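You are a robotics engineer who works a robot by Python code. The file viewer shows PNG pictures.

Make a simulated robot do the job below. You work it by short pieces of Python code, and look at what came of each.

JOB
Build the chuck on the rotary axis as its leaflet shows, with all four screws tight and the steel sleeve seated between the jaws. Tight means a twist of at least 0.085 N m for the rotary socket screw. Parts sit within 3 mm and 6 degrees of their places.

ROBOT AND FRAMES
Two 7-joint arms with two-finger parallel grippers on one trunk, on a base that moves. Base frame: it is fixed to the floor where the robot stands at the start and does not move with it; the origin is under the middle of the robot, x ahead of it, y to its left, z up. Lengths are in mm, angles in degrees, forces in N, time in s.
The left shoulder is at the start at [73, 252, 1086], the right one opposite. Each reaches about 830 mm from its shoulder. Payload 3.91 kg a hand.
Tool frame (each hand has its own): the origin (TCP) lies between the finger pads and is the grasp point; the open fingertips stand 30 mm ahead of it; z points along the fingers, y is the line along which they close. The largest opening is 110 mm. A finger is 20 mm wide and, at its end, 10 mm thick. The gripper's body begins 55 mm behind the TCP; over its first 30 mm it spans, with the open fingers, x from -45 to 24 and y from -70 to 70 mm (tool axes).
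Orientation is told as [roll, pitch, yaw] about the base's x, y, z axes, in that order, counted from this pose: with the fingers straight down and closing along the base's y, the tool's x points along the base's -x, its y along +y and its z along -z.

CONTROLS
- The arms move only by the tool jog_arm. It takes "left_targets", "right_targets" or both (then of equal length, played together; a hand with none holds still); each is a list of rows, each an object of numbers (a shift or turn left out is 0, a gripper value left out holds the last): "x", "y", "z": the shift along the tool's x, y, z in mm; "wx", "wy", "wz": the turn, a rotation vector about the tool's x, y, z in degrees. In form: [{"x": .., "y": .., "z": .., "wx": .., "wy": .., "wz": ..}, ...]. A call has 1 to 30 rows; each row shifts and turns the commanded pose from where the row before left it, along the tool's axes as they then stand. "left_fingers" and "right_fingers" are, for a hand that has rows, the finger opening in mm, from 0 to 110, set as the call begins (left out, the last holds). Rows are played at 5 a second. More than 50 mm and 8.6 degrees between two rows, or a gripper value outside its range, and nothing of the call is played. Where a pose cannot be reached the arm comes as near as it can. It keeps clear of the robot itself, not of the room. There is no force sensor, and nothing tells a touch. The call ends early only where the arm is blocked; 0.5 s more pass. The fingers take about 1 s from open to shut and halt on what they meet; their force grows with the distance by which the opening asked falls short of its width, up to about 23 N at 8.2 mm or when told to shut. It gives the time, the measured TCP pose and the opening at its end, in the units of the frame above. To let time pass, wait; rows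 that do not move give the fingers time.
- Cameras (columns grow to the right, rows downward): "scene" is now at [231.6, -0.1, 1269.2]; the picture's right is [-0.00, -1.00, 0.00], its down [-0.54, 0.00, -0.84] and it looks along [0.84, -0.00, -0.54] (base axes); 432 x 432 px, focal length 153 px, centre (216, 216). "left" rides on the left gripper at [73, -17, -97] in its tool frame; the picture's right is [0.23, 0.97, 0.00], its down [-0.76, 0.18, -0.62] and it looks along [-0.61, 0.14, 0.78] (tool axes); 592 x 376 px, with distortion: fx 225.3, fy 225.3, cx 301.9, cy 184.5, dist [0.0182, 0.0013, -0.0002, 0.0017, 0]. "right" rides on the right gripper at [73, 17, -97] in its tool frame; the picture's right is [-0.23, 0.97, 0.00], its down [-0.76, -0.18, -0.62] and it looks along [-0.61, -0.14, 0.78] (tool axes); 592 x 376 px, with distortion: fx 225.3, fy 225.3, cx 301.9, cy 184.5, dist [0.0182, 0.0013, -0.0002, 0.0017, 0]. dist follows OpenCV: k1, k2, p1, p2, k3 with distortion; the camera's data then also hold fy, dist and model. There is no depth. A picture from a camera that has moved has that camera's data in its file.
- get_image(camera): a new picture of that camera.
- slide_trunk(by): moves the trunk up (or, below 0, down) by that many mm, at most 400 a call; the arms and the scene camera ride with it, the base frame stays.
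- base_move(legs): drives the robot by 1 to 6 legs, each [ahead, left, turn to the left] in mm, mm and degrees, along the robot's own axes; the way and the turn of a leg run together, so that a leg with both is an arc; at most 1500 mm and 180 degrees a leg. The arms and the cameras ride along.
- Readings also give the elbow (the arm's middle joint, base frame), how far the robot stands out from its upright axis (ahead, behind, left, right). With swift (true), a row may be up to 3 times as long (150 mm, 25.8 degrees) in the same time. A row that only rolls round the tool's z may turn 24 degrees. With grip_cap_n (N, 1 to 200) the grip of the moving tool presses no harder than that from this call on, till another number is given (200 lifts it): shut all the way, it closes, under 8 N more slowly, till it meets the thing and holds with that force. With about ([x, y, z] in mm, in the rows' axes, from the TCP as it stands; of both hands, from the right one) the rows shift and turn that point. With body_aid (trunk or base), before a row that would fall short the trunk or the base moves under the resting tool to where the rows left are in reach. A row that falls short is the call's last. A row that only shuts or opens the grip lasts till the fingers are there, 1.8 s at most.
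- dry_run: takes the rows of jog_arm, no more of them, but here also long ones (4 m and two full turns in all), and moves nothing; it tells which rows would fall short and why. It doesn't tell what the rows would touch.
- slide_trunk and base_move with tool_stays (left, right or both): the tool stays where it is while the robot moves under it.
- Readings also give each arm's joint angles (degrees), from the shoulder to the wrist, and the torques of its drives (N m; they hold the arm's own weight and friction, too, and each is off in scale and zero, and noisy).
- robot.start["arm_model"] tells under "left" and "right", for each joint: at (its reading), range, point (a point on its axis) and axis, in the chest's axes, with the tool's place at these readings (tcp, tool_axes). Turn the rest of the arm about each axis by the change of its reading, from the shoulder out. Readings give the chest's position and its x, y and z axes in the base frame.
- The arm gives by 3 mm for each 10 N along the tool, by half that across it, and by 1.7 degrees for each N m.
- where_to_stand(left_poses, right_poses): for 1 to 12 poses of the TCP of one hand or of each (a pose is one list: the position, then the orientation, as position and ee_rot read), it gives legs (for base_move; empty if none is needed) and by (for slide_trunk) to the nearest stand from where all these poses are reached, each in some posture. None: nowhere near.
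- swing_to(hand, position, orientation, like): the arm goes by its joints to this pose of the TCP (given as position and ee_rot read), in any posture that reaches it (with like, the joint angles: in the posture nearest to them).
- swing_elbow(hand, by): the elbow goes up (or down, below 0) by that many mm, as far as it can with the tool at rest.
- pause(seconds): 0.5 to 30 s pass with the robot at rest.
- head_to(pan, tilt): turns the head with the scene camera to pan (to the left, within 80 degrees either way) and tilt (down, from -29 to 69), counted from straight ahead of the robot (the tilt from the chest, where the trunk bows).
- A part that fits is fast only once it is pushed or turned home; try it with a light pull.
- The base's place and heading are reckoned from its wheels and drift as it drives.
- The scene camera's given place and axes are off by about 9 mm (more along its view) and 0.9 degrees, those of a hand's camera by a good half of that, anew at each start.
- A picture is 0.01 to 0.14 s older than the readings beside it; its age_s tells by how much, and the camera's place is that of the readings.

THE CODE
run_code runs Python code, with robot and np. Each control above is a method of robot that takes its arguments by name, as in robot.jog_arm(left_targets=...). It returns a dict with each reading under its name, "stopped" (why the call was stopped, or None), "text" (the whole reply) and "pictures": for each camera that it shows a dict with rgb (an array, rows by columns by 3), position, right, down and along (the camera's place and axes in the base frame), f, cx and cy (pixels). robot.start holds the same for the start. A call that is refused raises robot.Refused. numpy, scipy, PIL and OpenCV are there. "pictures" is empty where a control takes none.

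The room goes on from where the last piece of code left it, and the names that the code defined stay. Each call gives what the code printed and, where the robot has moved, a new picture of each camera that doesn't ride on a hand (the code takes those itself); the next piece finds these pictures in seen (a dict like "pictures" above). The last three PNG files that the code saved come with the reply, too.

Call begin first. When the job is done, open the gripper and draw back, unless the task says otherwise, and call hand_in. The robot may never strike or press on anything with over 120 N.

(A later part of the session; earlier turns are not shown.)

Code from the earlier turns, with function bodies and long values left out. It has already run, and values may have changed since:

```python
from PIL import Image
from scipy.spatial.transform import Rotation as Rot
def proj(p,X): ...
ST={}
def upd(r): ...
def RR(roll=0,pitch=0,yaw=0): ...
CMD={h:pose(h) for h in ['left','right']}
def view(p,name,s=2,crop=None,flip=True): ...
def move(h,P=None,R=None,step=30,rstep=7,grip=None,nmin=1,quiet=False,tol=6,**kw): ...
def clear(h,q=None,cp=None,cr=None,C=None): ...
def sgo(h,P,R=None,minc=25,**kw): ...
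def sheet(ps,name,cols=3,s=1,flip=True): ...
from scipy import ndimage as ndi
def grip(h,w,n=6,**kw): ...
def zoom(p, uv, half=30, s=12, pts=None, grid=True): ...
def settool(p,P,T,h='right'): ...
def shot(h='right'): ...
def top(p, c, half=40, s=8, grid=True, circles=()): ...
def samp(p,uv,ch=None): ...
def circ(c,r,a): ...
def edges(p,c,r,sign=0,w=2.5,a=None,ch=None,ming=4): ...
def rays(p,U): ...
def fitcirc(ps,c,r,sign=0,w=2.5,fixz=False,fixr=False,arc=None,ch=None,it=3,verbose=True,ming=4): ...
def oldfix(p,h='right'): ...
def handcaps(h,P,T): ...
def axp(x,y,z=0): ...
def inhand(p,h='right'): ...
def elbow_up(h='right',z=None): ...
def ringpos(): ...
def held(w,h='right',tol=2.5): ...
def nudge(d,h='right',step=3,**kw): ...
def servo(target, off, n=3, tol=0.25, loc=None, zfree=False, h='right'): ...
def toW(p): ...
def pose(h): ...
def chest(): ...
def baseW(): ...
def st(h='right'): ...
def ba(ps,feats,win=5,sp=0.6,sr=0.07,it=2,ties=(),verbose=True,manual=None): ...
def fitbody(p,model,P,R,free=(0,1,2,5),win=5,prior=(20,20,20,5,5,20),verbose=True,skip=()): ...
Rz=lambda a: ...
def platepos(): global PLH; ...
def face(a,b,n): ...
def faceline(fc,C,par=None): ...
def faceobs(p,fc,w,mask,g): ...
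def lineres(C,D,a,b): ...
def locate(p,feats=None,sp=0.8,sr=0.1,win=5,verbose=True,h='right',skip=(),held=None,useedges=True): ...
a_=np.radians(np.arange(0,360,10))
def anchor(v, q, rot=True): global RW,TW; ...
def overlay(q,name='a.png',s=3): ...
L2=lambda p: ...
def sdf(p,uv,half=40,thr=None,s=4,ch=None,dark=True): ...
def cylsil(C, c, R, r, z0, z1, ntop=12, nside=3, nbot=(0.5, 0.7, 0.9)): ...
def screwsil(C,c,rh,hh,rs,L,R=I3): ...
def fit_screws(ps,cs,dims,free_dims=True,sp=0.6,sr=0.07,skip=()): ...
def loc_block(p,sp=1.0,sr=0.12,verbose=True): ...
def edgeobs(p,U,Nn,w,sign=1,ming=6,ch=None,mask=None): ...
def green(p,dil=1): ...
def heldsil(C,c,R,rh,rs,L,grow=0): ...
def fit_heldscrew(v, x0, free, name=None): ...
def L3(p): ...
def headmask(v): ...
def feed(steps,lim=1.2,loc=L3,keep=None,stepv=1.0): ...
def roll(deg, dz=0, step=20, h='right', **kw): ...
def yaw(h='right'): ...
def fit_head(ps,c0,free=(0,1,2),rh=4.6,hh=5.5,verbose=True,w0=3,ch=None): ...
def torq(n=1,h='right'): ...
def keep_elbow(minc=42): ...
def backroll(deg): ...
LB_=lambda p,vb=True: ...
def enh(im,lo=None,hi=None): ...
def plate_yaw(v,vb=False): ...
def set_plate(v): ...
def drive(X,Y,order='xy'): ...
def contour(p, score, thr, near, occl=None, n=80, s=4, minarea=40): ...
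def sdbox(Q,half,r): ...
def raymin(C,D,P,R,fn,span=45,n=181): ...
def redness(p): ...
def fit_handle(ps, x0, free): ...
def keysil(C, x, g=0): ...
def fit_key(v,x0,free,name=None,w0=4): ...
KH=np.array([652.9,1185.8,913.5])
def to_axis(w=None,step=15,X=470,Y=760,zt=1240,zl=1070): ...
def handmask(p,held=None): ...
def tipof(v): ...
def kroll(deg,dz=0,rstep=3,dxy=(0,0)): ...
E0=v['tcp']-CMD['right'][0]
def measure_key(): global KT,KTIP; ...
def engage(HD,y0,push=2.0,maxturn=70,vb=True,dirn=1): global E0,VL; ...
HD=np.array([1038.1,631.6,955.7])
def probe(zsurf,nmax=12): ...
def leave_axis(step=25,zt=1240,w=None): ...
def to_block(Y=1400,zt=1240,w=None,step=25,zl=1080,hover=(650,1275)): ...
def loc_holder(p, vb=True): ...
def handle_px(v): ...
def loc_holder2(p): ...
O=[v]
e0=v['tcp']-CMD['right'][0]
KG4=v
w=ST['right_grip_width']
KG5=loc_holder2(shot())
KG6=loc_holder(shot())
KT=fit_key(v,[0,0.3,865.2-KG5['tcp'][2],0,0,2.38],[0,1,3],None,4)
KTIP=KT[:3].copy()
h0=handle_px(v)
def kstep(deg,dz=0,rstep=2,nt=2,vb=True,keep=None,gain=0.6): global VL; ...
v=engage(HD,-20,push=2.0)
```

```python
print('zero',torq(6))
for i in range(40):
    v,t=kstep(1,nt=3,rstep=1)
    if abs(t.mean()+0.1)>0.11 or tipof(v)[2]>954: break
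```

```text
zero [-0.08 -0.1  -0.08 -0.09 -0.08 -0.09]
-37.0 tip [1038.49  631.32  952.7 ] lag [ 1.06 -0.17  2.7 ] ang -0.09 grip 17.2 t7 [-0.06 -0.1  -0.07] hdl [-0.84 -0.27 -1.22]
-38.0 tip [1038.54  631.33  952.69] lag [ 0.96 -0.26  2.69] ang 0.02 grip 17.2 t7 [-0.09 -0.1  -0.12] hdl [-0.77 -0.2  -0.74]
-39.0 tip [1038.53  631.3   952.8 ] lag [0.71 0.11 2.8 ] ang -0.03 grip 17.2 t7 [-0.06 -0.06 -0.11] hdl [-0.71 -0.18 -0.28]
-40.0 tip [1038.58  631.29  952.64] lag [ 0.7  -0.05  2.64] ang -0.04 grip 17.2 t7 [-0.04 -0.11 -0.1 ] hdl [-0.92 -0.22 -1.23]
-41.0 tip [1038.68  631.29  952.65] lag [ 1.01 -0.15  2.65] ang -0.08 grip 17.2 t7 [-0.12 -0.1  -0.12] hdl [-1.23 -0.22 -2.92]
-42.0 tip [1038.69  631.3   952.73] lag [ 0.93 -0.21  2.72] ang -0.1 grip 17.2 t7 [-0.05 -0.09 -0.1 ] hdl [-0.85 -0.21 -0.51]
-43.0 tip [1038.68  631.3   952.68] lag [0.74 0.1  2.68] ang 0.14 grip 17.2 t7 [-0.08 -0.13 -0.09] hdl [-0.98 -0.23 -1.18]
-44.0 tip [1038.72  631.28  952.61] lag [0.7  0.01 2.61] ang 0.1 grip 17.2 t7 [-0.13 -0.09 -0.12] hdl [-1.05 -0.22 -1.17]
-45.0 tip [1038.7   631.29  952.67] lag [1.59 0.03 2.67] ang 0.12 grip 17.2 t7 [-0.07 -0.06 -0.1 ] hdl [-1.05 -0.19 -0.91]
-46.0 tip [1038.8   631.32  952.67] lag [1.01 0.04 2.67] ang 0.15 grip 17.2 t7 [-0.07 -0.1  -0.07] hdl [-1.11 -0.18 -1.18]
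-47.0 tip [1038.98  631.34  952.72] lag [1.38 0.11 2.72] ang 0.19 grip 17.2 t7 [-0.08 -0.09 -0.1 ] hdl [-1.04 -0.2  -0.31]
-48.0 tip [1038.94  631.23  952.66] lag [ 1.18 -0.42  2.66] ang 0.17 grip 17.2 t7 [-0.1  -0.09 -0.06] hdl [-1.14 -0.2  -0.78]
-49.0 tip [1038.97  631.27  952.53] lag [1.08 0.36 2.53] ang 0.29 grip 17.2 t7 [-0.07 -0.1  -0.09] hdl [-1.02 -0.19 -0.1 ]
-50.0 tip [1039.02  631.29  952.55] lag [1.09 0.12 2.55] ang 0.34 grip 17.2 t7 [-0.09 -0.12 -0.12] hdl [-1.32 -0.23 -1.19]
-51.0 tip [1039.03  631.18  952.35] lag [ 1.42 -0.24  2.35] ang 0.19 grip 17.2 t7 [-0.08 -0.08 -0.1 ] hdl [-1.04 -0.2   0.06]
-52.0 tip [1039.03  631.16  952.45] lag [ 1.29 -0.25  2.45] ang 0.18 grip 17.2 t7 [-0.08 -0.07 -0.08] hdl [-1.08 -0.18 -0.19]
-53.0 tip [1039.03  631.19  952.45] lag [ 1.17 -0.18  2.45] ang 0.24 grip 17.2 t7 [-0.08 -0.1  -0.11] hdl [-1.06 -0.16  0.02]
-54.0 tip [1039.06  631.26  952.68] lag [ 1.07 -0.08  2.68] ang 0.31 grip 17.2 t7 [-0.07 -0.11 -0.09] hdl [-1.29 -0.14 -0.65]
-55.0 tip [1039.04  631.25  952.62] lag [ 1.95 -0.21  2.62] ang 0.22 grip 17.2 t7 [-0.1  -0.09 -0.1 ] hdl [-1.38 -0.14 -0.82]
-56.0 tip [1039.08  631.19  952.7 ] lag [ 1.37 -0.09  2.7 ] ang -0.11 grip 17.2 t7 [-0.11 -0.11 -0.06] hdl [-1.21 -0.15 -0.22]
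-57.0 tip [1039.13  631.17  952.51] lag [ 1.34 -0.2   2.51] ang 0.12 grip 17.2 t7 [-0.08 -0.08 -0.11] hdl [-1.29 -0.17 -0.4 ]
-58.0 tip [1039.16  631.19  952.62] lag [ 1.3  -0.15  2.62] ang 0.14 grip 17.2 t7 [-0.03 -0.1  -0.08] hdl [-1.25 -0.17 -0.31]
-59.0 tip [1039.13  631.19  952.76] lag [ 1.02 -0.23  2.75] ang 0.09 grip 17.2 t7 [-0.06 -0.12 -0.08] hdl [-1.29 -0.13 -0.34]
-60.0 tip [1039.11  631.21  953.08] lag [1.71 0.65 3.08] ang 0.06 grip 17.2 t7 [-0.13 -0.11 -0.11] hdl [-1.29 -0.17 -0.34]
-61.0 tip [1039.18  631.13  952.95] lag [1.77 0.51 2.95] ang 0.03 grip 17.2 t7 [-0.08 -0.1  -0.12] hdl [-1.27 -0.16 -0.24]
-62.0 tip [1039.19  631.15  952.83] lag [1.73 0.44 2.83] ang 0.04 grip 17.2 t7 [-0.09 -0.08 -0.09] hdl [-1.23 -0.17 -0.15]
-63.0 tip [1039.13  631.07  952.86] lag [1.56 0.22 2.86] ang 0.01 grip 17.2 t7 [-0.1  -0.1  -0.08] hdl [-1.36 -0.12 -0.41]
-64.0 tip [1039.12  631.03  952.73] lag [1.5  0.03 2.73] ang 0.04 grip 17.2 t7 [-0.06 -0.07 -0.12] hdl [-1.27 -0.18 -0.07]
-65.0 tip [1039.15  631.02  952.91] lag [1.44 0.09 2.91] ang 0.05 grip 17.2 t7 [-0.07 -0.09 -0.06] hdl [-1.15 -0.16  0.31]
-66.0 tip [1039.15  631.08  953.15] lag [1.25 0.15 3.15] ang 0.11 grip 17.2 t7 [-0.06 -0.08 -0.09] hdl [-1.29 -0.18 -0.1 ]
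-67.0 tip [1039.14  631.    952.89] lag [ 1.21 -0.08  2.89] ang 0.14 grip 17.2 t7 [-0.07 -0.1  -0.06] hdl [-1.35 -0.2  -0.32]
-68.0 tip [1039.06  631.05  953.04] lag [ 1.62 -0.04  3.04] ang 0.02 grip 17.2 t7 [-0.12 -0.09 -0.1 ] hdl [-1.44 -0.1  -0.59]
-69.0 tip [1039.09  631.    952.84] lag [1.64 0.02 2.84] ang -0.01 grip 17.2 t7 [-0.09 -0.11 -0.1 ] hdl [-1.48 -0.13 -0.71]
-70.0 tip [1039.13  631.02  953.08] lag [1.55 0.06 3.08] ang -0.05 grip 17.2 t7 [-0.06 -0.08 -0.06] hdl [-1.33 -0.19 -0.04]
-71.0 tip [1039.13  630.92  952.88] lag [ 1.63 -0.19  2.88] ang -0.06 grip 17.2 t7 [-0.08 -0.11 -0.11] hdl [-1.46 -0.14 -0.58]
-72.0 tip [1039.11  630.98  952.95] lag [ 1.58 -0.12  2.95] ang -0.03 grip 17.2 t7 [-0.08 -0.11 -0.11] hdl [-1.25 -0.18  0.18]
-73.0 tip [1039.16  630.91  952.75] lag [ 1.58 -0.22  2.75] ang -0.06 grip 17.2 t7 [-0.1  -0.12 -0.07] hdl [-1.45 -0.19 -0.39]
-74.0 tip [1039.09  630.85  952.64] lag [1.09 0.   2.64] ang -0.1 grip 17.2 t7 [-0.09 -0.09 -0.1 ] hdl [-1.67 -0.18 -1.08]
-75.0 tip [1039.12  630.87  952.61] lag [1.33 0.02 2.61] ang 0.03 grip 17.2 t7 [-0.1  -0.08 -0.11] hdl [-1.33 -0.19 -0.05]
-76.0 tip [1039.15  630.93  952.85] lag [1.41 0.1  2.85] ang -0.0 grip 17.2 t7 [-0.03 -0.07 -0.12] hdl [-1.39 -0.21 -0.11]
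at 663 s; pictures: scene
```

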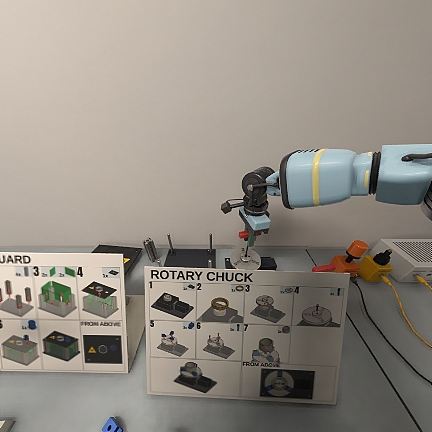

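```python
O=[]
for i in range(30):
    v,t=kstep(4,-0.02,nt=2,rstep=1.5,keep=HD,gain=0.3);O.append(v);keep_elbow(35)
    if abs(t.mean()+0.09)>0.09 or tipof(v)[2]>954.2: break
sheet([zoom(q,(298,108),(18,22),8,grid=False) for q in O[::-1][::3][::-1]],'a.png',5)
```

```text
-80.0 tip [1039.06  630.83  952.67] lag [ 1.55 -0.09  2.69] ang 0.04 grip 17.2 t7 [-0.08 -0.08] hdl [-1.54 -0.22 -0.83]
-84.0 tip [1038.34  631.52  949.69] lag [ 1.3   0.33 -0.27] ang 0.14 grip 17.5 t7 [-0.04 -0.09] hdl [-2.53  1.29 -0.26]
-88.0 tip [1038.36  631.46  949.71] lag [ 1.38  0.05 -0.23] ang 0.07 grip 17.5 t7 [-0.07 -0.13] hdl [-2.71  1.27 -0.69]
-92.0 tip [1038.32  631.29  950.2 ] lag [ 1.39 -0.13  0.28] ang 0.15 grip 17.5 t7 [-0.09 -0.12] hdl [-2.7   1.23 -0.63]
-96.0 tip [1038.49  631.4   949.69] lag [ 1.67 -0.25 -0.21] ang -0.04 grip 17.5 t7 [-0.07 -0.12] hdl [-3.16  1.23 -1.94]
-100.0 tip [1038.41  631.33  949.5 ] lag [ 1.84 -0.36 -0.38] ang 0.2 grip 17.5 t7 [-0.08 -0.08] hdl [-3.12  1.18 -1.92]
-104.0 tip [1038.27  631.27  948.97] lag [ 2.12 -0.9  -0.89] ang 0.03 grip 17.5 t7 [-0.07 -0.1 ] hdl [-2.94  1.2  -1.6 ]
-108.0 tip [1038.24  630.85  950.79] lag [ 1.87 -0.94  0.95] ang 0.16 grip 17.5 t7 [-0.06 -0.12] hdl [-3.58  1.71 -2.37]
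-112.0 tip [1037.89  630.76  949.01] lag [ 2.04 -1.24 -0.81] ang -0.18 grip 17.5 t7 [-0.09 -0.11] hdl [-3.69  1.66 -3.11]
-116.0 tip [1038.98  630.67  951.09] lag [ 6.89 -1.22  1.22] ang -0.02 grip 17.5 t7 [-0.06 -0.09] hdl [-3.36  1.72 -3.16]
-120.0 tip [1038.28  631.02  950.23] lag [ 5.71 -0.89  0.4 ] ang 0.24 grip 17.5 t7 [-0.08 -0.1 ] hdl [-3.37  1.77 -4.47]
-124.0 tip [1038.12  631.37  949.81] lag [ 5.77 -1.15  0.  ] ang 0.06 grip 17.5 t7 [-0.09 -0.11] hdl [-3.42  1.68 -5.3 ]
-128.0 tip [1038.05  631.5   949.8 ] lag [ 5.54 -1.    0.01] ang 0.15 grip 17.5 t7 [-0.06 -0.11] hdl [-3.22  1.67 -5.23]
-132.0 tip [1038.11  631.86  949.86] lag [ 5.47 -1.17  0.1 ] ang 0.23 grip 17.5 t7 [-0.07 -0.1 ] hdl [-3.23  1.6  -5.69]
-136.0 tip [1037.79  631.9   949.06] lag [ 4.2  -1.12 -0.66] ang 0.5 grip 17.5 t7 [-0.06 -0.09] hdl [-3.38  1.34 -6.62]
-140.0 tip [1038.08  631.94  949.21] lag [ 3.93 -0.63 -0.48] ang -0.51 grip 17.5 t7 [-0.09 -0.1 ] hdl [-3.5   1.07 -7.21]
-144.0 tip [1038.35  631.92  949.43] lag [ 2.1  -0.66 -0.23] ang -0.03 grip 17.5 t7 [-0.13 -0.11] hdl [-4.06  0.09 -8.9 ]
-148.0 tip [1038.14  632.09  949.55] lag [ 2.03 -0.34 -0.09] ang 0.06 grip 17.5 t7 [-0.07 -0.13] hdl [ -4.92  -1.87 -12.12]
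-152.0 tip [1038.28  631.98  949.63] lag [ 2.28 -0.44  0.01] ang 0.08 grip 17.5 t7 [-0.07 -0.09] hdl [-3.86 -0.2  -9.89]
-156.0 tip [1038.3   632.03  949.45] lag [ 2.35 -0.32 -0.15] ang 0.1 grip 17.5 t7 [-0.08 -0.1 ] hdl [ -3.72  -0.24 -10.04]
-160.0 tip [1038.39  632.    949.37] lag [ 2.55 -0.36 -0.21] ang 0.18 grip 17.5 t7 [-0.06 -0.11] hdl [-3.29  0.64 -9.31]
-164.0 tip [1038.35  631.97  949.49] lag [ 2.69 -0.03 -0.07] ang 0.13 grip 17.5 t7 [-0.07 -0.1 ] hdl [-2.85  1.54 -8.11]
-168.0 tip [1038.43  631.94  949.62] lag [2.43 0.04 0.07] ang 0.25 grip 17.5 t7 [-0.1  -0.09] hdl [-3.34  0.73 -9.96]
-172.0 tip [1038.46  631.79  950.24] lag [2.34 0.36 0.72] ang 0.16 grip 17.5 t7 [-0.07 -0.1 ] hdl [ -4.22  -0.97 -13.17]
-176.0 tip [1038.44  631.8   950.24] lag [2.46 0.34 0.74] ang 0.07 grip 17.5 t7 [-0.07 -0.1 ] hdl [ -3.7    0.22 -11.35]
-180.0 tip [1038.37  631.88  949.97] lag [2.57 0.58 0.48] ang 0.21 grip 17.5 t7 [-0.05 -0.1 ] hdl [-3.22  1.55 -9.23]
176.0 tip [1038.97  633.71  949.32] lag [ 4.6   3.75 -0.16] ang 0.52 grip 17.5 t7 [-0.11 -0.09] hdl [ -4.86   0.35 -15.39]
172.0 tip [1037.56  631.87  949.21] lag [ 2.74  1.16 -0.23] ang 0.56 grip 17.5 t7 [-0.07 -0.13] hdl [ -4.02   0.66 -10.67]
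168.0 tip [1037.11  632.    949.06] lag [ 1.32  2.01 -0.38] ang 0.47 grip 17.5 t7 [-0.11 -0.09] hdl [ -5.6   -0.84 -13.93]
164.0 tip [1036.96  632.17  949.02] lag [ 0.84  2.08 -0.39] ang 0.55 grip 17.5 t7 [-0.1 -0.1] hdl [ -7.02  -1.98 -17.  ]
at 704 s; pictures: scene, a.png
```

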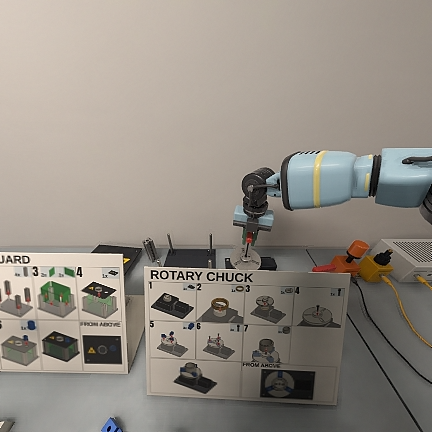

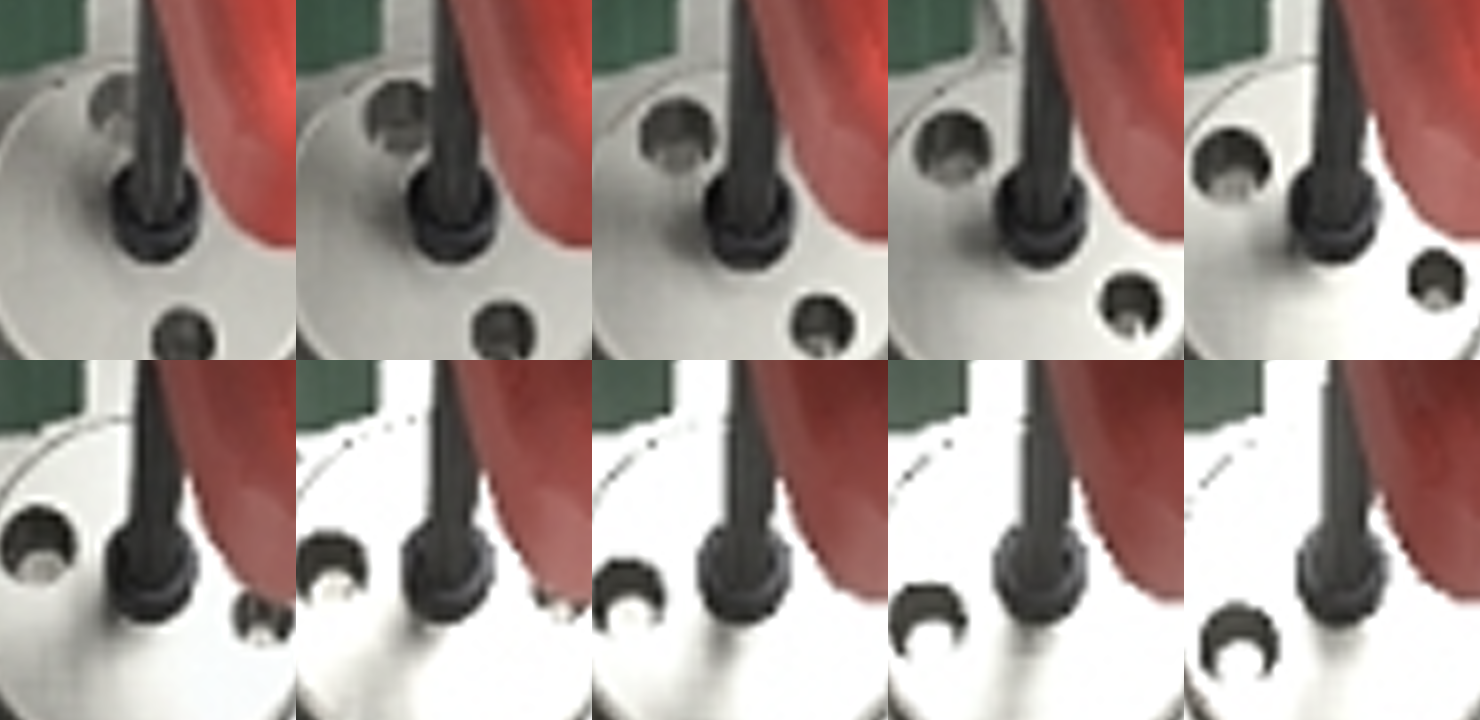

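```python
nudge([0,0,22],step=3);print(ST['right_grip_width'])
def headviews(c,zt,yaws=(-170,-90,-10,30),d=14):
    Q=[]
    for y in yaws:
        R=RR(0,0,y);P=np.r_[c[:2],zt]+Rz(y)@[d,-d,0]
        if clear('right',C=handcaps('right',P,R))[0][0]<14: P=np.r_[c[:2],zt]+Rz(y)@[d,0,0]
        sgo('right',P,R,quiet=True,minc=12);keep_elbow();Q.append(L3(shot()))
    return Q
def hexang(ps,c,name=None):
    a=np.radians(np.arange(0,360,5));tot=[];ims=[]
    for p in ps:
        I=np.array([samp(p,proj(p,circ(c,r,a))) for r in (2.5,2.7,2.9)]).mean(0)
        J=np.array([samp(p,proj(p,circ(c,r,a))) for r in (3.5,3.8)]).mean(0)-np.array([samp(p,proj(p,circ(c,r,a))) for r in (1.9,2.2)]).mean(0)
        z=((I-I.mean())*np.exp(6j*a)).mean();ims.append(enh(top(p,c,7,22,grid=False)))
    if name: sheet(ims,name,len(ims),flip=False)
Q=headviews(HD,CMD['right'][0][2])
hx=fit_head(Q,[1038,631.5,955],rh=4.76,hh=5.4)
for p in Q: fit_head([p],hx[:3],free=(2,),rh=hx[3],hh=hx[4])
hexang(Q,hx[:3]+[0,0,0.2],'a.png');print(plate_yaw(LB_(Q[2],False)))
sheet([zoom(q,proj(q,HD)[0],(18,22),10,grid=False) for q in Q],'b.png',4)
```

```text
17.5
head [1038.34  631.49  954.27    4.76    5.4 ] n 107 mad 0.12
head [1038.34  631.49  953.21    4.76    5.4 ] n 27 mad 0.2
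head [1038.34  631.49  954.4     4.76    5.4 ] n 27 mad 0.09
head [1038.34  631.49  954.97    4.76    5.4 ] n 27 mad 0.1
head [1038.34  631.49  954.31    4.76    5.4 ] n 27 mad 0.01
(array([1038.19,  631.46,  948.45]), np.float64(0.3127330765583856))
at 717 s; pictures: scene, a.png, b.png
```

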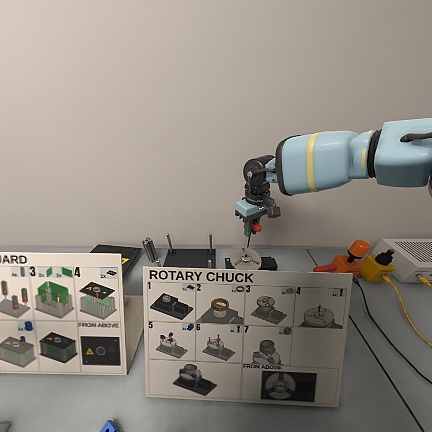

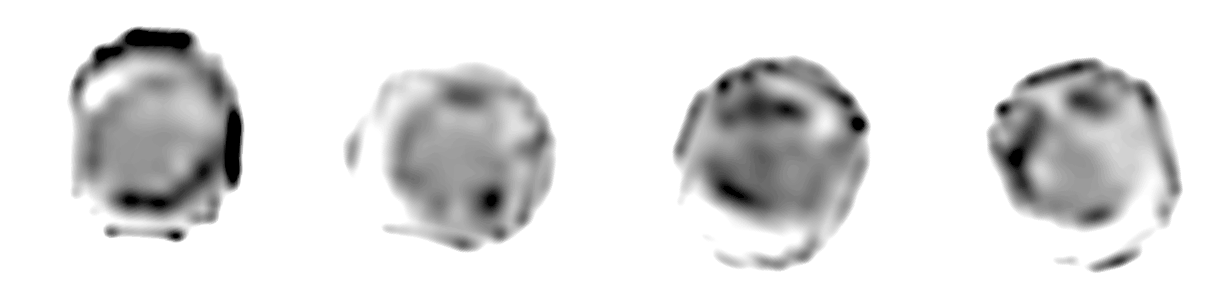

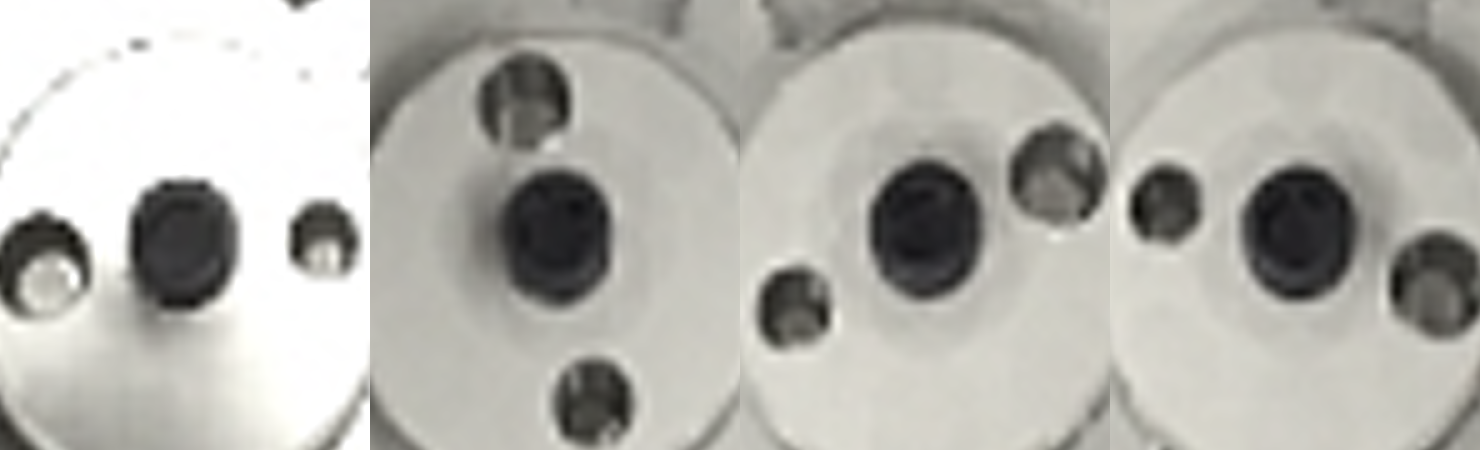

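```python
sgo('right',[1026,631.4,1056],RR(0,0,10),step=8,quiet=True);keep_elbow(60)
v=servo([1026,631.4,1047.5],[0,0,0],2,loc=L3)
KT[2]=probe(948.45);print(KT[2],ST['right_grip_width'])
nudge([-4,6,8]);v=L3(shot());KT=fit_key(v,KT,[0,1,3],None,4);KTIP=KT[:3].copy();h0=handle_px(v)
v=servo([1038.1-4.6,631.5,957.5],KTIP,3,loc=L3)
print('head top',-probe(0)+KTIP[2])
```

```text
point [1026.26  630.71 1055.83] error [-0.26  0.69 -8.33]
   point [1027.39  631.   1048.43] error [-1.39  0.4  -0.93]
[1048.42 1047.82 1045.31 1045.23 1045.22 1045.2  1044.04 1042.93 1042.81 1042.37 1042.36 1042.4 ]
-93.94962380926108 17.5
key [ -0.3    0.05 -93.95  -0.31   0.     2.38] n 22 mad px 0.07
   point [1022.38  636.06  961.48] error [11.12 -4.56 -3.98]
   point [1033.68  631.95  957.77] error [-0.18 -0.45 -0.27]
   point [1033.43  630.78  957.79] error [ 0.07  0.72 -0.29]
[1051.74 1050.73 1049.66 1049.19 1049.18 1049.15]
head top 955.1971555136781
at 733 s; pictures: scene
```

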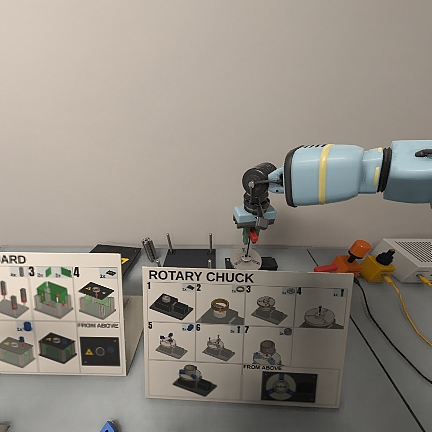

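```python
HD=np.array([1038.15,631.5,955.2])
v=engage(HD,32,push=1.0)
```

```text
point [1039.6   629.58  963.1 ] error [-1.45  1.92 -5.9 ]
   point [1036.69  631.73  957.19] error [ 1.46 -0.23  0.01]
   point [1037.66  631.73  956.83] error [ 0.49 -0.23  0.37]
   point [1038.81  631.78  957.77] error [-0.66 -0.28 -0.57]
32.0 tip [1038.71  631.09  954.72] lag [ 0.43 -0.62  0.02] ang 0.26 grip 17.5 t7 [-0.06] hdl [-0.02 -0.07 -3.02]
32.0 tip [1038.48  631.68  954.03] lag [ 0.5  -0.07  1.63] ang 0.26 grip 17.5 t7 [-0.07] hdl [-0.01 -0.09 -2.83]
28.0 tip [1038.44  631.72  953.93] lag [0.48 0.38 1.53] ang 0.69 grip 17.5 t7 [-0.08] hdl [ 0.08 -0.06 -1.46]
24.0 tip [1038.47  631.76  953.93] lag [ 0.57 -0.01  1.53] ang 0.51 grip 17.5 t7 [-0.06] hdl [ 0.02 -0.07 -1.66]
20.0 tip [1038.53  631.7   953.96] lag [0.69 0.31 1.56] ang 0.54 grip 17.5 t7 [-0.1] hdl [ 0.08 -0.   -1.56]
16.0 tip [1038.5   631.61  954.03] lag [0.7  0.47 1.63] ang 0.64 grip 17.5 t7 [-0.09] hdl [-0.01 -0.02 -0.55]
12.0 tip [1038.55  631.54  954.01] lag [1.44 0.43 1.61] ang 0.61 grip 17.5 t7 [-0.08] hdl [ 0.   -0.04  0.39]
8.0 tip [1039.71  632.23  954.92] lag [2.25 0.89 2.52] ang 0.31 grip 17.6 t7 [-0.09] hdl [-0.13  0.11  0.14]
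4.0 tip [1038.76  632.01  954.78] lag [1.5  0.55 2.37] ang 0.71 grip 17.6 t7 [-0.08] hdl [-0.12  0.09  0.55]
-0.0 tip [1037.38  631.48  953.47] lag [1.67 0.17 1.06] ang 0.44 grip 17.5 t7 [-0.09] hdl [-0.14  0.1   1.12]
-4.0 tip [1037.36  631.46  953.22] lag [0.69 0.3  0.81] ang 0.67 grip 17.5 t7 [-0.09] hdl [-0.18  0.02  1.6 ]
-8.0 tip [1037.3   631.23  951.48] lag [ 0.78  0.24 -0.92] ang 0.28 grip 17.5 t7 [-0.05] hdl [-0.33  0.05  1.2 ]
-8.0 tip [1037.36  631.26  951.09] lag [0.81 0.41 0.59] ang 0.33 grip 17.5 t7 [-0.1] hdl [-0.35  0.04  1.28]
engaged depth 4.11 at yaw -8.0
at 744 s; pictures: scene
```

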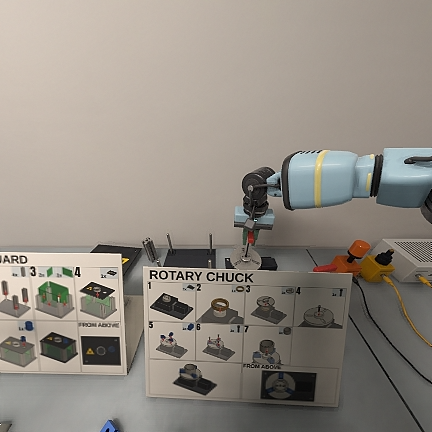

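```python
v,t=kstep(0,-0.8,keep=HD)
z0=tipof(v)[2];hh0=handle_px(v)
for i in range(24):
    v,t=kstep(6,-0.027,nt=2,rstep=2,keep=HD,gain=0.4)
    if abs(t.mean()+0.09)>0.09 or abs(tipof(v)[2]-z0+0.025*i)>1.2 or clear('right')[0][0]<18: break
```

```text
-8.0 tip [1037.36  631.25  951.05] lag [ 0.41 -0.02  1.35] ang 0.33 grip 17.5 t7 [-0.15 -0.11] hdl [-0.32  0.06  1.1 ]
-14.0 tip [1037.42  631.37  951.08] lag [0.33 0.45 1.4 ] ang 0.57 grip 17.5 t7 [-0.06 -0.09] hdl [-0.51  0.01  0.88]
-20.0 tip [1037.6   631.59  951.16] lag [-0.01  0.65  1.51] ang 0.47 grip 17.5 t7 [-0.1  -0.08] hdl [-0.72 -0.16  1.23]
-26.0 tip [1037.7   631.62  951.06] lag [0.27 0.62 1.44] ang 0.2 grip 17.5 t7 [-0.13 -0.14] hdl [-1.04 -0.25  1.  ]
-32.0 tip [1038.13  631.66  951.06] lag [0.24 0.72 1.47] ang 0.51 grip 17.5 t7 [-0.09 -0.08] hdl [-1.26 -0.32  1.07]
-38.0 tip [1038.57  631.71  951.13] lag [0.53 0.7  1.57] ang 0.56 grip 17.5 t7 [-0.09 -0.09] hdl [-1.49 -0.33  0.63]
-44.0 tip [1038.68  631.66  950.94] lag [1.24 0.66 1.4 ] ang 0.24 grip 17.5 t7 [-0.07 -0.11] hdl [-1.83 -0.35  0.09]
-50.0 tip [1038.72  630.72  949.9 ] lag [ 0.93 -0.15  0.38] ang 0.45 grip 17.2 t7 [-0.08 -0.12] hdl [-2.57  0.33  0.62]
-56.0 tip [1038.66  630.85  949.99] lag [ 1.48 -0.36  0.5 ] ang 0.46 grip 17.2 t7 [-0.08 -0.09] hdl [-2.65  0.37  0.58]
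-62.0 tip [1039.83  630.92  953.53] lag [ 2.2  -0.56  4.07] ang 0.3 grip 17.2 t7 [-0.13 -0.07] hdl [-2.61  0.4   0.84]
at 758 s; pictures: scene
```

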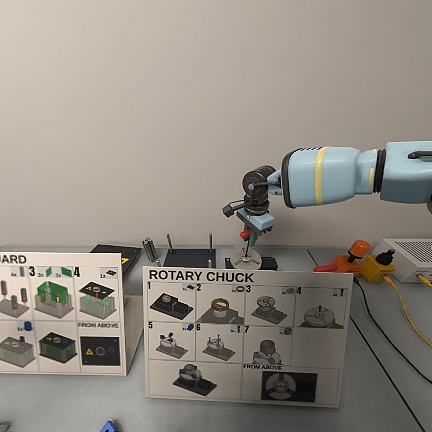

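```python
def alltorq(n=4):
    out=[]
    for i in range(n): upd(robot.pause(seconds=0.5));out.append(ST['right_joint torques'])
    return np.mean(out,0)
ta=alltorq();nudge([0,0,4.5],step=1.5);nudge([0,0,8],step=3);nudge([0,0,-3],step=1);tb=alltorq();print(ta,tb,ta-tb)
def remeasure_key(at=(1026,631.4),zs=948.45,y=10):
    global KT,KTIP,h0
    sgo('right',[at[0],at[1],zs-KTIP[2]+14],RR(0,0,y),step=8,quiet=True,minc=12)
    v=servo([at[0],at[1],zs+3],KTIP,2,loc=L3)
    KT[2]=probe(zs,16);nudge([-4,6,8]);v=L3(shot());KT=fit_key(v,KT,[0,1,3],None,4);KTIP=KT[:3].copy();h0=handle_px(v)
def head_top(c):
    v=servo([c[0]-4.6,c[1],c[2]+2.3],KTIP,3,loc=L3);z=-probe(0)+KTIP[2];print('head top',z);return z
keep_elbow(60);remeasure_key();head_top(HD)
```

```text
[13.94 -0.16  3.83 -1.73 -0.1  -0.09 -0.1 ] [17.75  0.03  6.06 -3.13  0.   -0.14 -0.11] [-3.81 -0.2  -2.23  1.4  -0.1   0.05  0.02]
   point [1027.84  629.53  962.92] error [ -1.84   1.87 -11.47]
   point [1026.19  630.57  951.89] error [-0.19  0.83 -0.44]
[1045.85 1044.65 1044.92 1043.69 1043.49 1042.28 1040.69 1040.65 1040.63]
key [ -0.85   0.37 -92.18  -0.23   0.     2.38] n 23 mad px 0.06
   point [1020.97  637.89  962.64] error [12.58 -6.39 -5.14]
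   point [1033.76  631.54  957.08] error [-0.21 -0.04  0.42]
[1049.28 1049.23 1047.74 1047.43 1047.45 1047.38]
head top 955.2032070477335
at 779 s; pictures: scene
```

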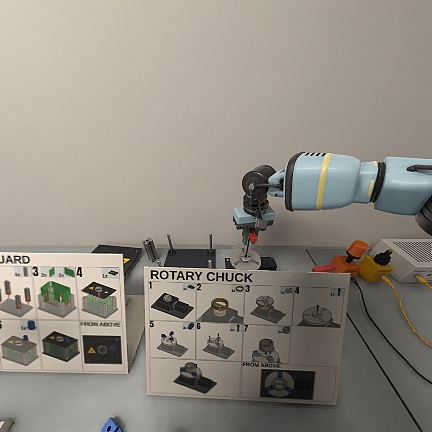

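```python
v=engage(HD,33,push=0.3)
```

```text
point [1038.47  630.09  962.52] error [-0.32  1.41 -5.32]
   point [1039.25  631.97  957.96] error [-1.1  -0.47 -0.76]
   point [1037.37  631.84  955.1 ] error [ 0.78 -0.34  2.1 ]
   point [1040.11  631.78  960.54] error [-1.96 -0.28 -3.34]
33.0 tip [1038.76  631.42  953.72] lag [-0.66 -0.18 -0.98] ang 0.38 grip 17.3 t7 [-0.12] hdl [-0.47  0.71 -3.29]
33.0 tip [1037.95  631.44  953.48] lag [-1.18 -0.27  1.08] ang 0.39 grip 17.2 t7 [-0.1] hdl [-0.46  0.75 -2.67]
29.0 tip [1037.82  631.24  953.55] lag [-1.46 -0.67  1.15] ang 0.36 grip 17.2 t7 [-0.06] hdl [-0.42  0.76 -2.86]
25.0 tip [1037.9   631.43  953.58] lag [-1.51 -0.09  1.18] ang 0.46 grip 17.2 t7 [-0.09] hdl [-0.48  0.74 -1.75]
21.0 tip [1037.91  631.57  953.53] lag [-1.56  0.15  1.13] ang 0.64 grip 17.2 t7 [-0.11] hdl [-0.5   0.8  -1.89]
17.0 tip [1037.98  631.61  953.51] lag [-1.86  0.16  1.11] ang 0.58 grip 17.2 t7 [-0.09] hdl [-0.48  0.76 -0.24]
13.0 tip [1037.97  631.61  953.68] lag [-1.95 -0.08  1.28] ang 1.09 grip 17.2 t7 [-0.06] hdl [-0.44  0.79 -0.53]
9.0 tip [1038.03  631.5   953.46] lag [-1.69 -0.05  1.06] ang 0.61 grip 17.2 t7 [-0.07] hdl [-0.57  0.7   0.87]
5.0 tip [1038.04  631.54  953.45] lag [-1.71 -0.11  1.04] ang 0.55 grip 17.2 t7 [-0.1] hdl [-0.59  0.73  0.63]
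1.0 tip [1038.07  631.46  953.48] lag [-2.15 -0.34  1.07] ang 0.77 grip 17.2 t7 [-0.06] hdl [-0.63  0.74  0.9 ]
-3.0 tip [1038.18  631.48  953.38] lag [-1.68 -0.14  0.98] ang 0.44 grip 17.2 t7 [-0.1] hdl [-0.71  0.74  0.97]
-7.0 tip [1038.23  631.61  953.39] lag [-1.62 -0.03  0.99] ang 0.5 grip 17.2 t7 [-0.09] hdl [-0.84  0.7   0.79]
-11.0 tip [1038.31  631.59  953.35] lag [-1.93 -0.01  0.95] ang 0.48 grip 17.2 t7 [-0.11] hdl [-0.97  0.66  1.13]
-15.0 tip [1038.22  631.57  953.37] lag [-1.78  0.37  0.97] ang 0.48 grip 17.2 t7 [-0.08] hdl [-1.02  0.69  0.76]
-19.0 tip [1038.35  631.53  953.4 ] lag [-1.42 -0.06  1.  ] ang 0.5 grip 17.2 t7 [-0.13] hdl [-1.22  0.51  0.84]
-23.0 tip [1038.34  631.42  953.41] lag [-1.62 -0.19  1.  ] ang 0.31 grip 17.2 t7 [-0.05] hdl [-1.38  0.4   0.7 ]
-27.0 tip [1038.37  631.52  953.4 ] lag [-1.44 -0.09  0.99] ang 0.6 grip 17.2 t7 [-0.12] hdl [-1.63  0.36  0.51]
-31.0 tip [1038.4   631.61  953.25] lag [-1.66  0.18  0.85] ang 0.26 grip 17.2 t7 [-0.11] hdl [-1.81  0.32  0.35]
-35.0 tip [1038.32  631.6   953.35] lag [-1.2   0.04  0.95] ang 0.48 grip 17.2 t7 [-0.09] hdl [-1.93  0.27  0.19]
-39.0 tip [1038.08  631.37  953.29] lag [-1.37 -0.3   0.89] ang 0.59 grip 17.2 t7 [-0.11] hdl [-2.28  0.22 -0.49]
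NOT ENGAGED
at 799 s; pictures: scene
```

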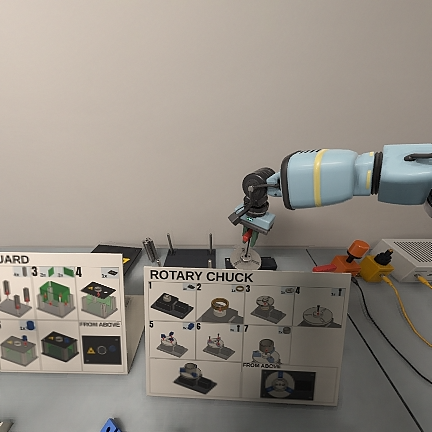

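```python
import types
names=[n for n,v in globals().items() if isinstance(v,types.FunctionType)]
print(KTIP, HD, yaw())
```

```text
save (p, name, s=2)
Kd (p)
Rc (p)
ray (p, u, v)
onz (p, u, v, z)
proj (p, X)
tri (obs)
pic (c)
brief (r)
toW (p)
upd (r)
pose (h)
RR (roll=0, pitch=0, yaw=0)
eul (R)
baseW ()
show ()
sync (h=None)
mkrows (P0, R0, P1, R1, step=30, rstep=7, nmin=1)
play (h, rows, grip=None, **kw)
move (h, P=None, R=None, step=30, rstep=7, grip=None, nmin=1, quiet=False, tol=6, **kw)
dry (h, P, R)
view (p, name, s=2, crop=None, flip=True)
rect (p, O, e1, e2, a0, a1, b0, b1, s=4)
lookleaf (a, b, dist=175, pitch=-45)
F (u, v, s=3)
fk (h, q, chestP=None, chestR=None, allp=False)
chest ()
go (h, P, R, **kw)
least_squares (fun, x0, jac='2-point', bounds=(-inf, inf), method='trf', ftol=1e-08, xtol=1e-08, gtol=1e-08, x_scale=None, loss='linear', f_scale=1.0, diff_step=None, tr_solver=None, tr_options=None, jac_sparsity=None, max_nfev=None, verbose=0, args=(), kwargs=None, callback=None, workers=None)
gridq (a, b, c, n=25, m=15)
seg (a, b, n=12)
segd (Q, a, b)
handcaps (h, P, T)
caps (h, q, cp=None, cr=None)
clear (h, q=None, cp=None, cr=None, C=None)
ik (h, P, T, q0, cp=None, cr=None, ez=None)
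stand (X, Y, lev)
st (h='right')
pathclear (h, P, R, n=8)
sgo (h, P, R=None, minc=25, **kw)
shot (h='right')
sheet (ps, name, cols=3, s=1, flip=True)
blob (p, uv, rad, sign=1, win=12, minc=25)
withpose (p, C, R)
toolpose (i, mode)
fit (mode, obs)
grip (h, w, n=6, **kw)
zoom (p, uv, half=30, s=12, pts=None, grid=True)
unpack (x)
f (x, parts=False)
fixcam (p, h='right')
settool (p, P, T, h='right')
top (p, c, half=40, s=8, grid=True, circles=())
samp (p, uv, ch=None)
circ (c, r, a)
edges (p, c, r, sign=0, w=2.5, a=None, ch=None, ming=4)
rays (p, U)
fitcirc (ps, c, r, sign=0, w=2.5, fixz=False, fixr=False, arc=None, ch=None, it=3, verbose=True, ming=4)
oldfix (p, h='right')
yaw (h='right')
axp (x, y, z=0)
inhand (p, h='right')
locate (p, feats=None, sp=0.8, sr=0.1, win=5, verbose=True, h='right', skip=(), held=None, useedges=True)
elbow_up (h='right', z=None)
ringpos ()
held (w, h='right', tol=2.5)
nudge (d, h='right', step=3, **kw)
servo (target, off, n=3, tol=0.25, loc=None, zfree=False, h='right')
drive (X, Y, order='xy')
ba (ps, feats, win=5, sp=0.6, sr=0.07, it=2, ties=(), verbose=True, manual=None)
fitbody (p, model, P, R, free=(0, 1, 2, 5), win=5, prior=(20, 20, 20, 5, 5, 20), verbose=True, skip=())
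Rz (a)
platepos ()
face (a, b, n)
faceline (fc, C, par=None)
handmask (p, held=None)
faceobs (p, fc, w, mask, g)
lineres (C, D, a, b)
anchor (v, q, rot=True)
overlay (q, name='a.png', s=3)
L2 (p)
leave_axis (step=25, zt=1240, w=None)
sdf (p, uv, half=40, thr=None, s=4, ch=None, dark=True)
cylsil (C, c, R, r, z0, z1, ntop=12, nside=3, nbot=(0.5, 0.7, 0.9))
screwsil (C, c, rh, hh, rs, L, R=array([[1., 0., 0.],
       [0., 1., 0.],
       [0., 0., 1.]]))
fit_screws (ps, cs, dims, free_dims=True, sp=0.6, sr=0.07, skip=())
loc_block (p, sp=1.0, sr=0.12, verbose=True)
edgeobs (p, U, Nn, w, sign=1, ming=6, ch=None, mask=None)
green (p, dil=1)
heldsil (C, c, R, rh, rs, L, grow=0)
fit_heldscrew (v, x0, free, name=None)
to_axis (w=None, step=15, X=470, Y=760, zt=1240, zl=1070)
L3 (p)
headmask (v)
feed (steps, lim=1.2, loc=<function L3 at 0x7fbc5001aac0>, keep=None, stepv=1.0)
roll (deg, dz=0, step=20, h='right', **kw)
fit_head (ps, c0, free=(0, 1, 2), rh=4.6, hh=5.5, verbose=True, w0=3, ch=None)
torq (n=1, h='right')
keep_elbow (minc=42)
backroll (deg)
LB_ (p, vb=True)
enh (im, lo=None, hi=None)
plate_yaw (v, vb=False)
set_plate (v)
to_block (Y=1400, zt=1240, w=None, step=25, zl=1080, hover=(650, 1275))
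contour (p, score, thr, near, occl=None, n=80, s=4, minarea=40)
sdbox (Q, half, r)
raymin (C, D, P, R, fn, span=45, n=181)
redness (p)
fit_handle (ps, x0, free)
keysil (C, x, g=0)
fit_key (v, x0, free, name=None, w0=4)
_hm (p, held=None)
tipof (v)
kroll (deg, dz=0, rstep=3, dxy=(0, 0))
kstep (deg, dz=0, rstep=2, nt=2, vb=True, keep=None, gain=0.6)
measure_key ()
probe (zsurf, nmax=12)
loc_holder (p, vb=True)
handle_px (v)
loc_holder2 (p)
headviews (c, zt, yaws=(-170, -90, -10, 30), d=14)
hexang (ps, c, name=None)
alltorq (n=4)
remeasure_key (at=(1026, 631.4), zs=948.45, y=10)
head_top (c)
[ -0.85   0.37 -92.18] [1038.15  631.5   955.2 ] -39.00000000000001
at 799 s; pictures: none, as the robot has not moved
```

```python
v=L3(shot());print(v['tcp'],tipof(v),handle_px(v)-h0,ST['right_joint angles'],ST['right_joint torques']);view(v,'a.png',3)
print(robot.start['text'][:3000])
```

```text
[1038.    630.16 1045.48] [1038.07  631.37  953.3 ] [-2.1   0.25  0.05] [133.2, 14.8, -126.7, 76.7, -57.9, 69.0, -93.9] [13.31, -0.29, 3.73, -1.64, -0.09, 0.12, -0.11]
time_s: 0.0
left_position: [554.0, 284.5, 1126.8]
left_ee_rot: [0.1, 0.0, 0.1]
left_grip_width: 109.9
left_joint angles: [139.9, 40.5, -79.4, 78.4, -79.3, 115.2, -138.3]
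left_joint torques: [19.46, -1.65, 4.22, 1.07, -0.21, 0.34, 0.07]
left_elbow: [327.4, 445.2, 1180.6]
right_position: [404.2, -156.0, 1191.4]
right_ee_rot: [0.1, 0.0, -0.1]
right_grip_width: 110.0
right_joint angles: [149.9, 34.5, -73.3, 101.3, -56.8, 115.2, -101.7]
right_joint torques: [12.69, -1.13, 5.86, -2.54, 0.0, -0.13, -0.09]
right_elbow: [321.1, -419.7, 1234.9]
trunk travel left (down, up): [-350.0, 164.0]
robot x, y, heading: [-1.0, -1.8, -0.0]
stands out: [607.0, 306.0, 518.0, 489.0]
chest position: [56.3, 0.4, 1095.5]
chest axes: [[0.8595, 0.0, -0.5112], [0.0, 1.0, 0.0], [0.5112, 0.0, 0.8595]]
head pan, tilt: [0.0, 33.0]
at 799 s; pictures: a.png
```

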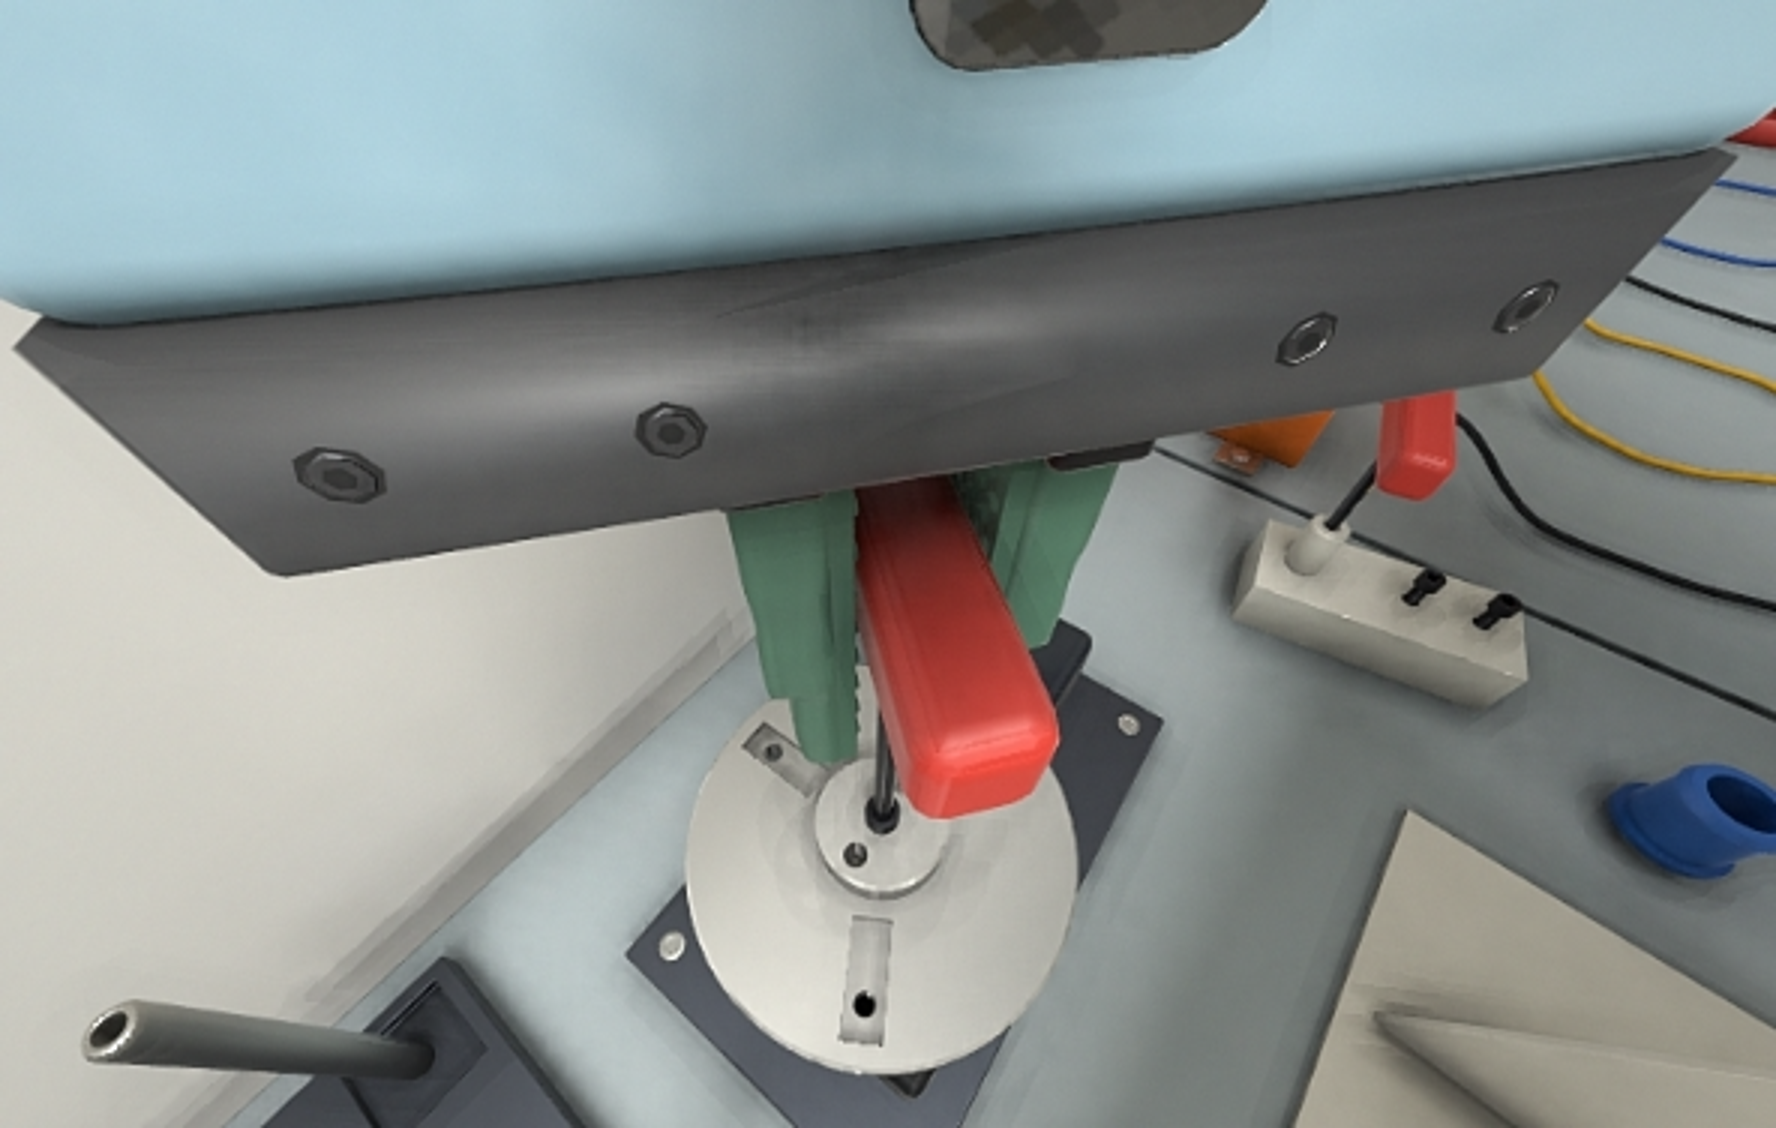

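```python
nudge([0,0,14],step=2);held(17.2)
remeasure_key();print(KTIP,ST['right_grip_width'])
v=L3(shot());view(v,'a.png',3)
import inspect
print([ (k,globals()[k]) for k in ('KT','KH','SD','SX','SC') ])
```

```text
point [1025.6   630.22  963.2 ] error [  0.4    1.18 -11.75]
   point [1026.26  630.1   950.51] error [-0.26  1.3   0.94]
[1042.7  1041.77 1041.92 1040.49 1040.46 1039.2  1039.18 1039.18]
key [  0.87   0.01 -90.73  -0.07   0.     2.38] n 22 mad px 0.03
[  0.87   0.01 -90.73] 17.2
[('KT', array([  0.87,   0.01, -90.73,  -0.07,   0.  ,   2.38])), ('KH', array([ 652.9, 1185.8,  913.5])), ('SD', array([ 4.69,  5.55,  3.5 , 16.58])), ('SX', array([ -0.1 ,   0.59, -21.95,  -1.3 ,   0.  ,   4.44,   2.92,  30.73])), ('SC', array([[ 643.76, 1315.08,  905.12],
       [ 645.64, 1287.44,  905.13],
       [ 647.47, 1259.73,  905.08],
       [ 649.32, 1232.05,  905.11]]))]
at 810 s; pictures: scene, a.png
```

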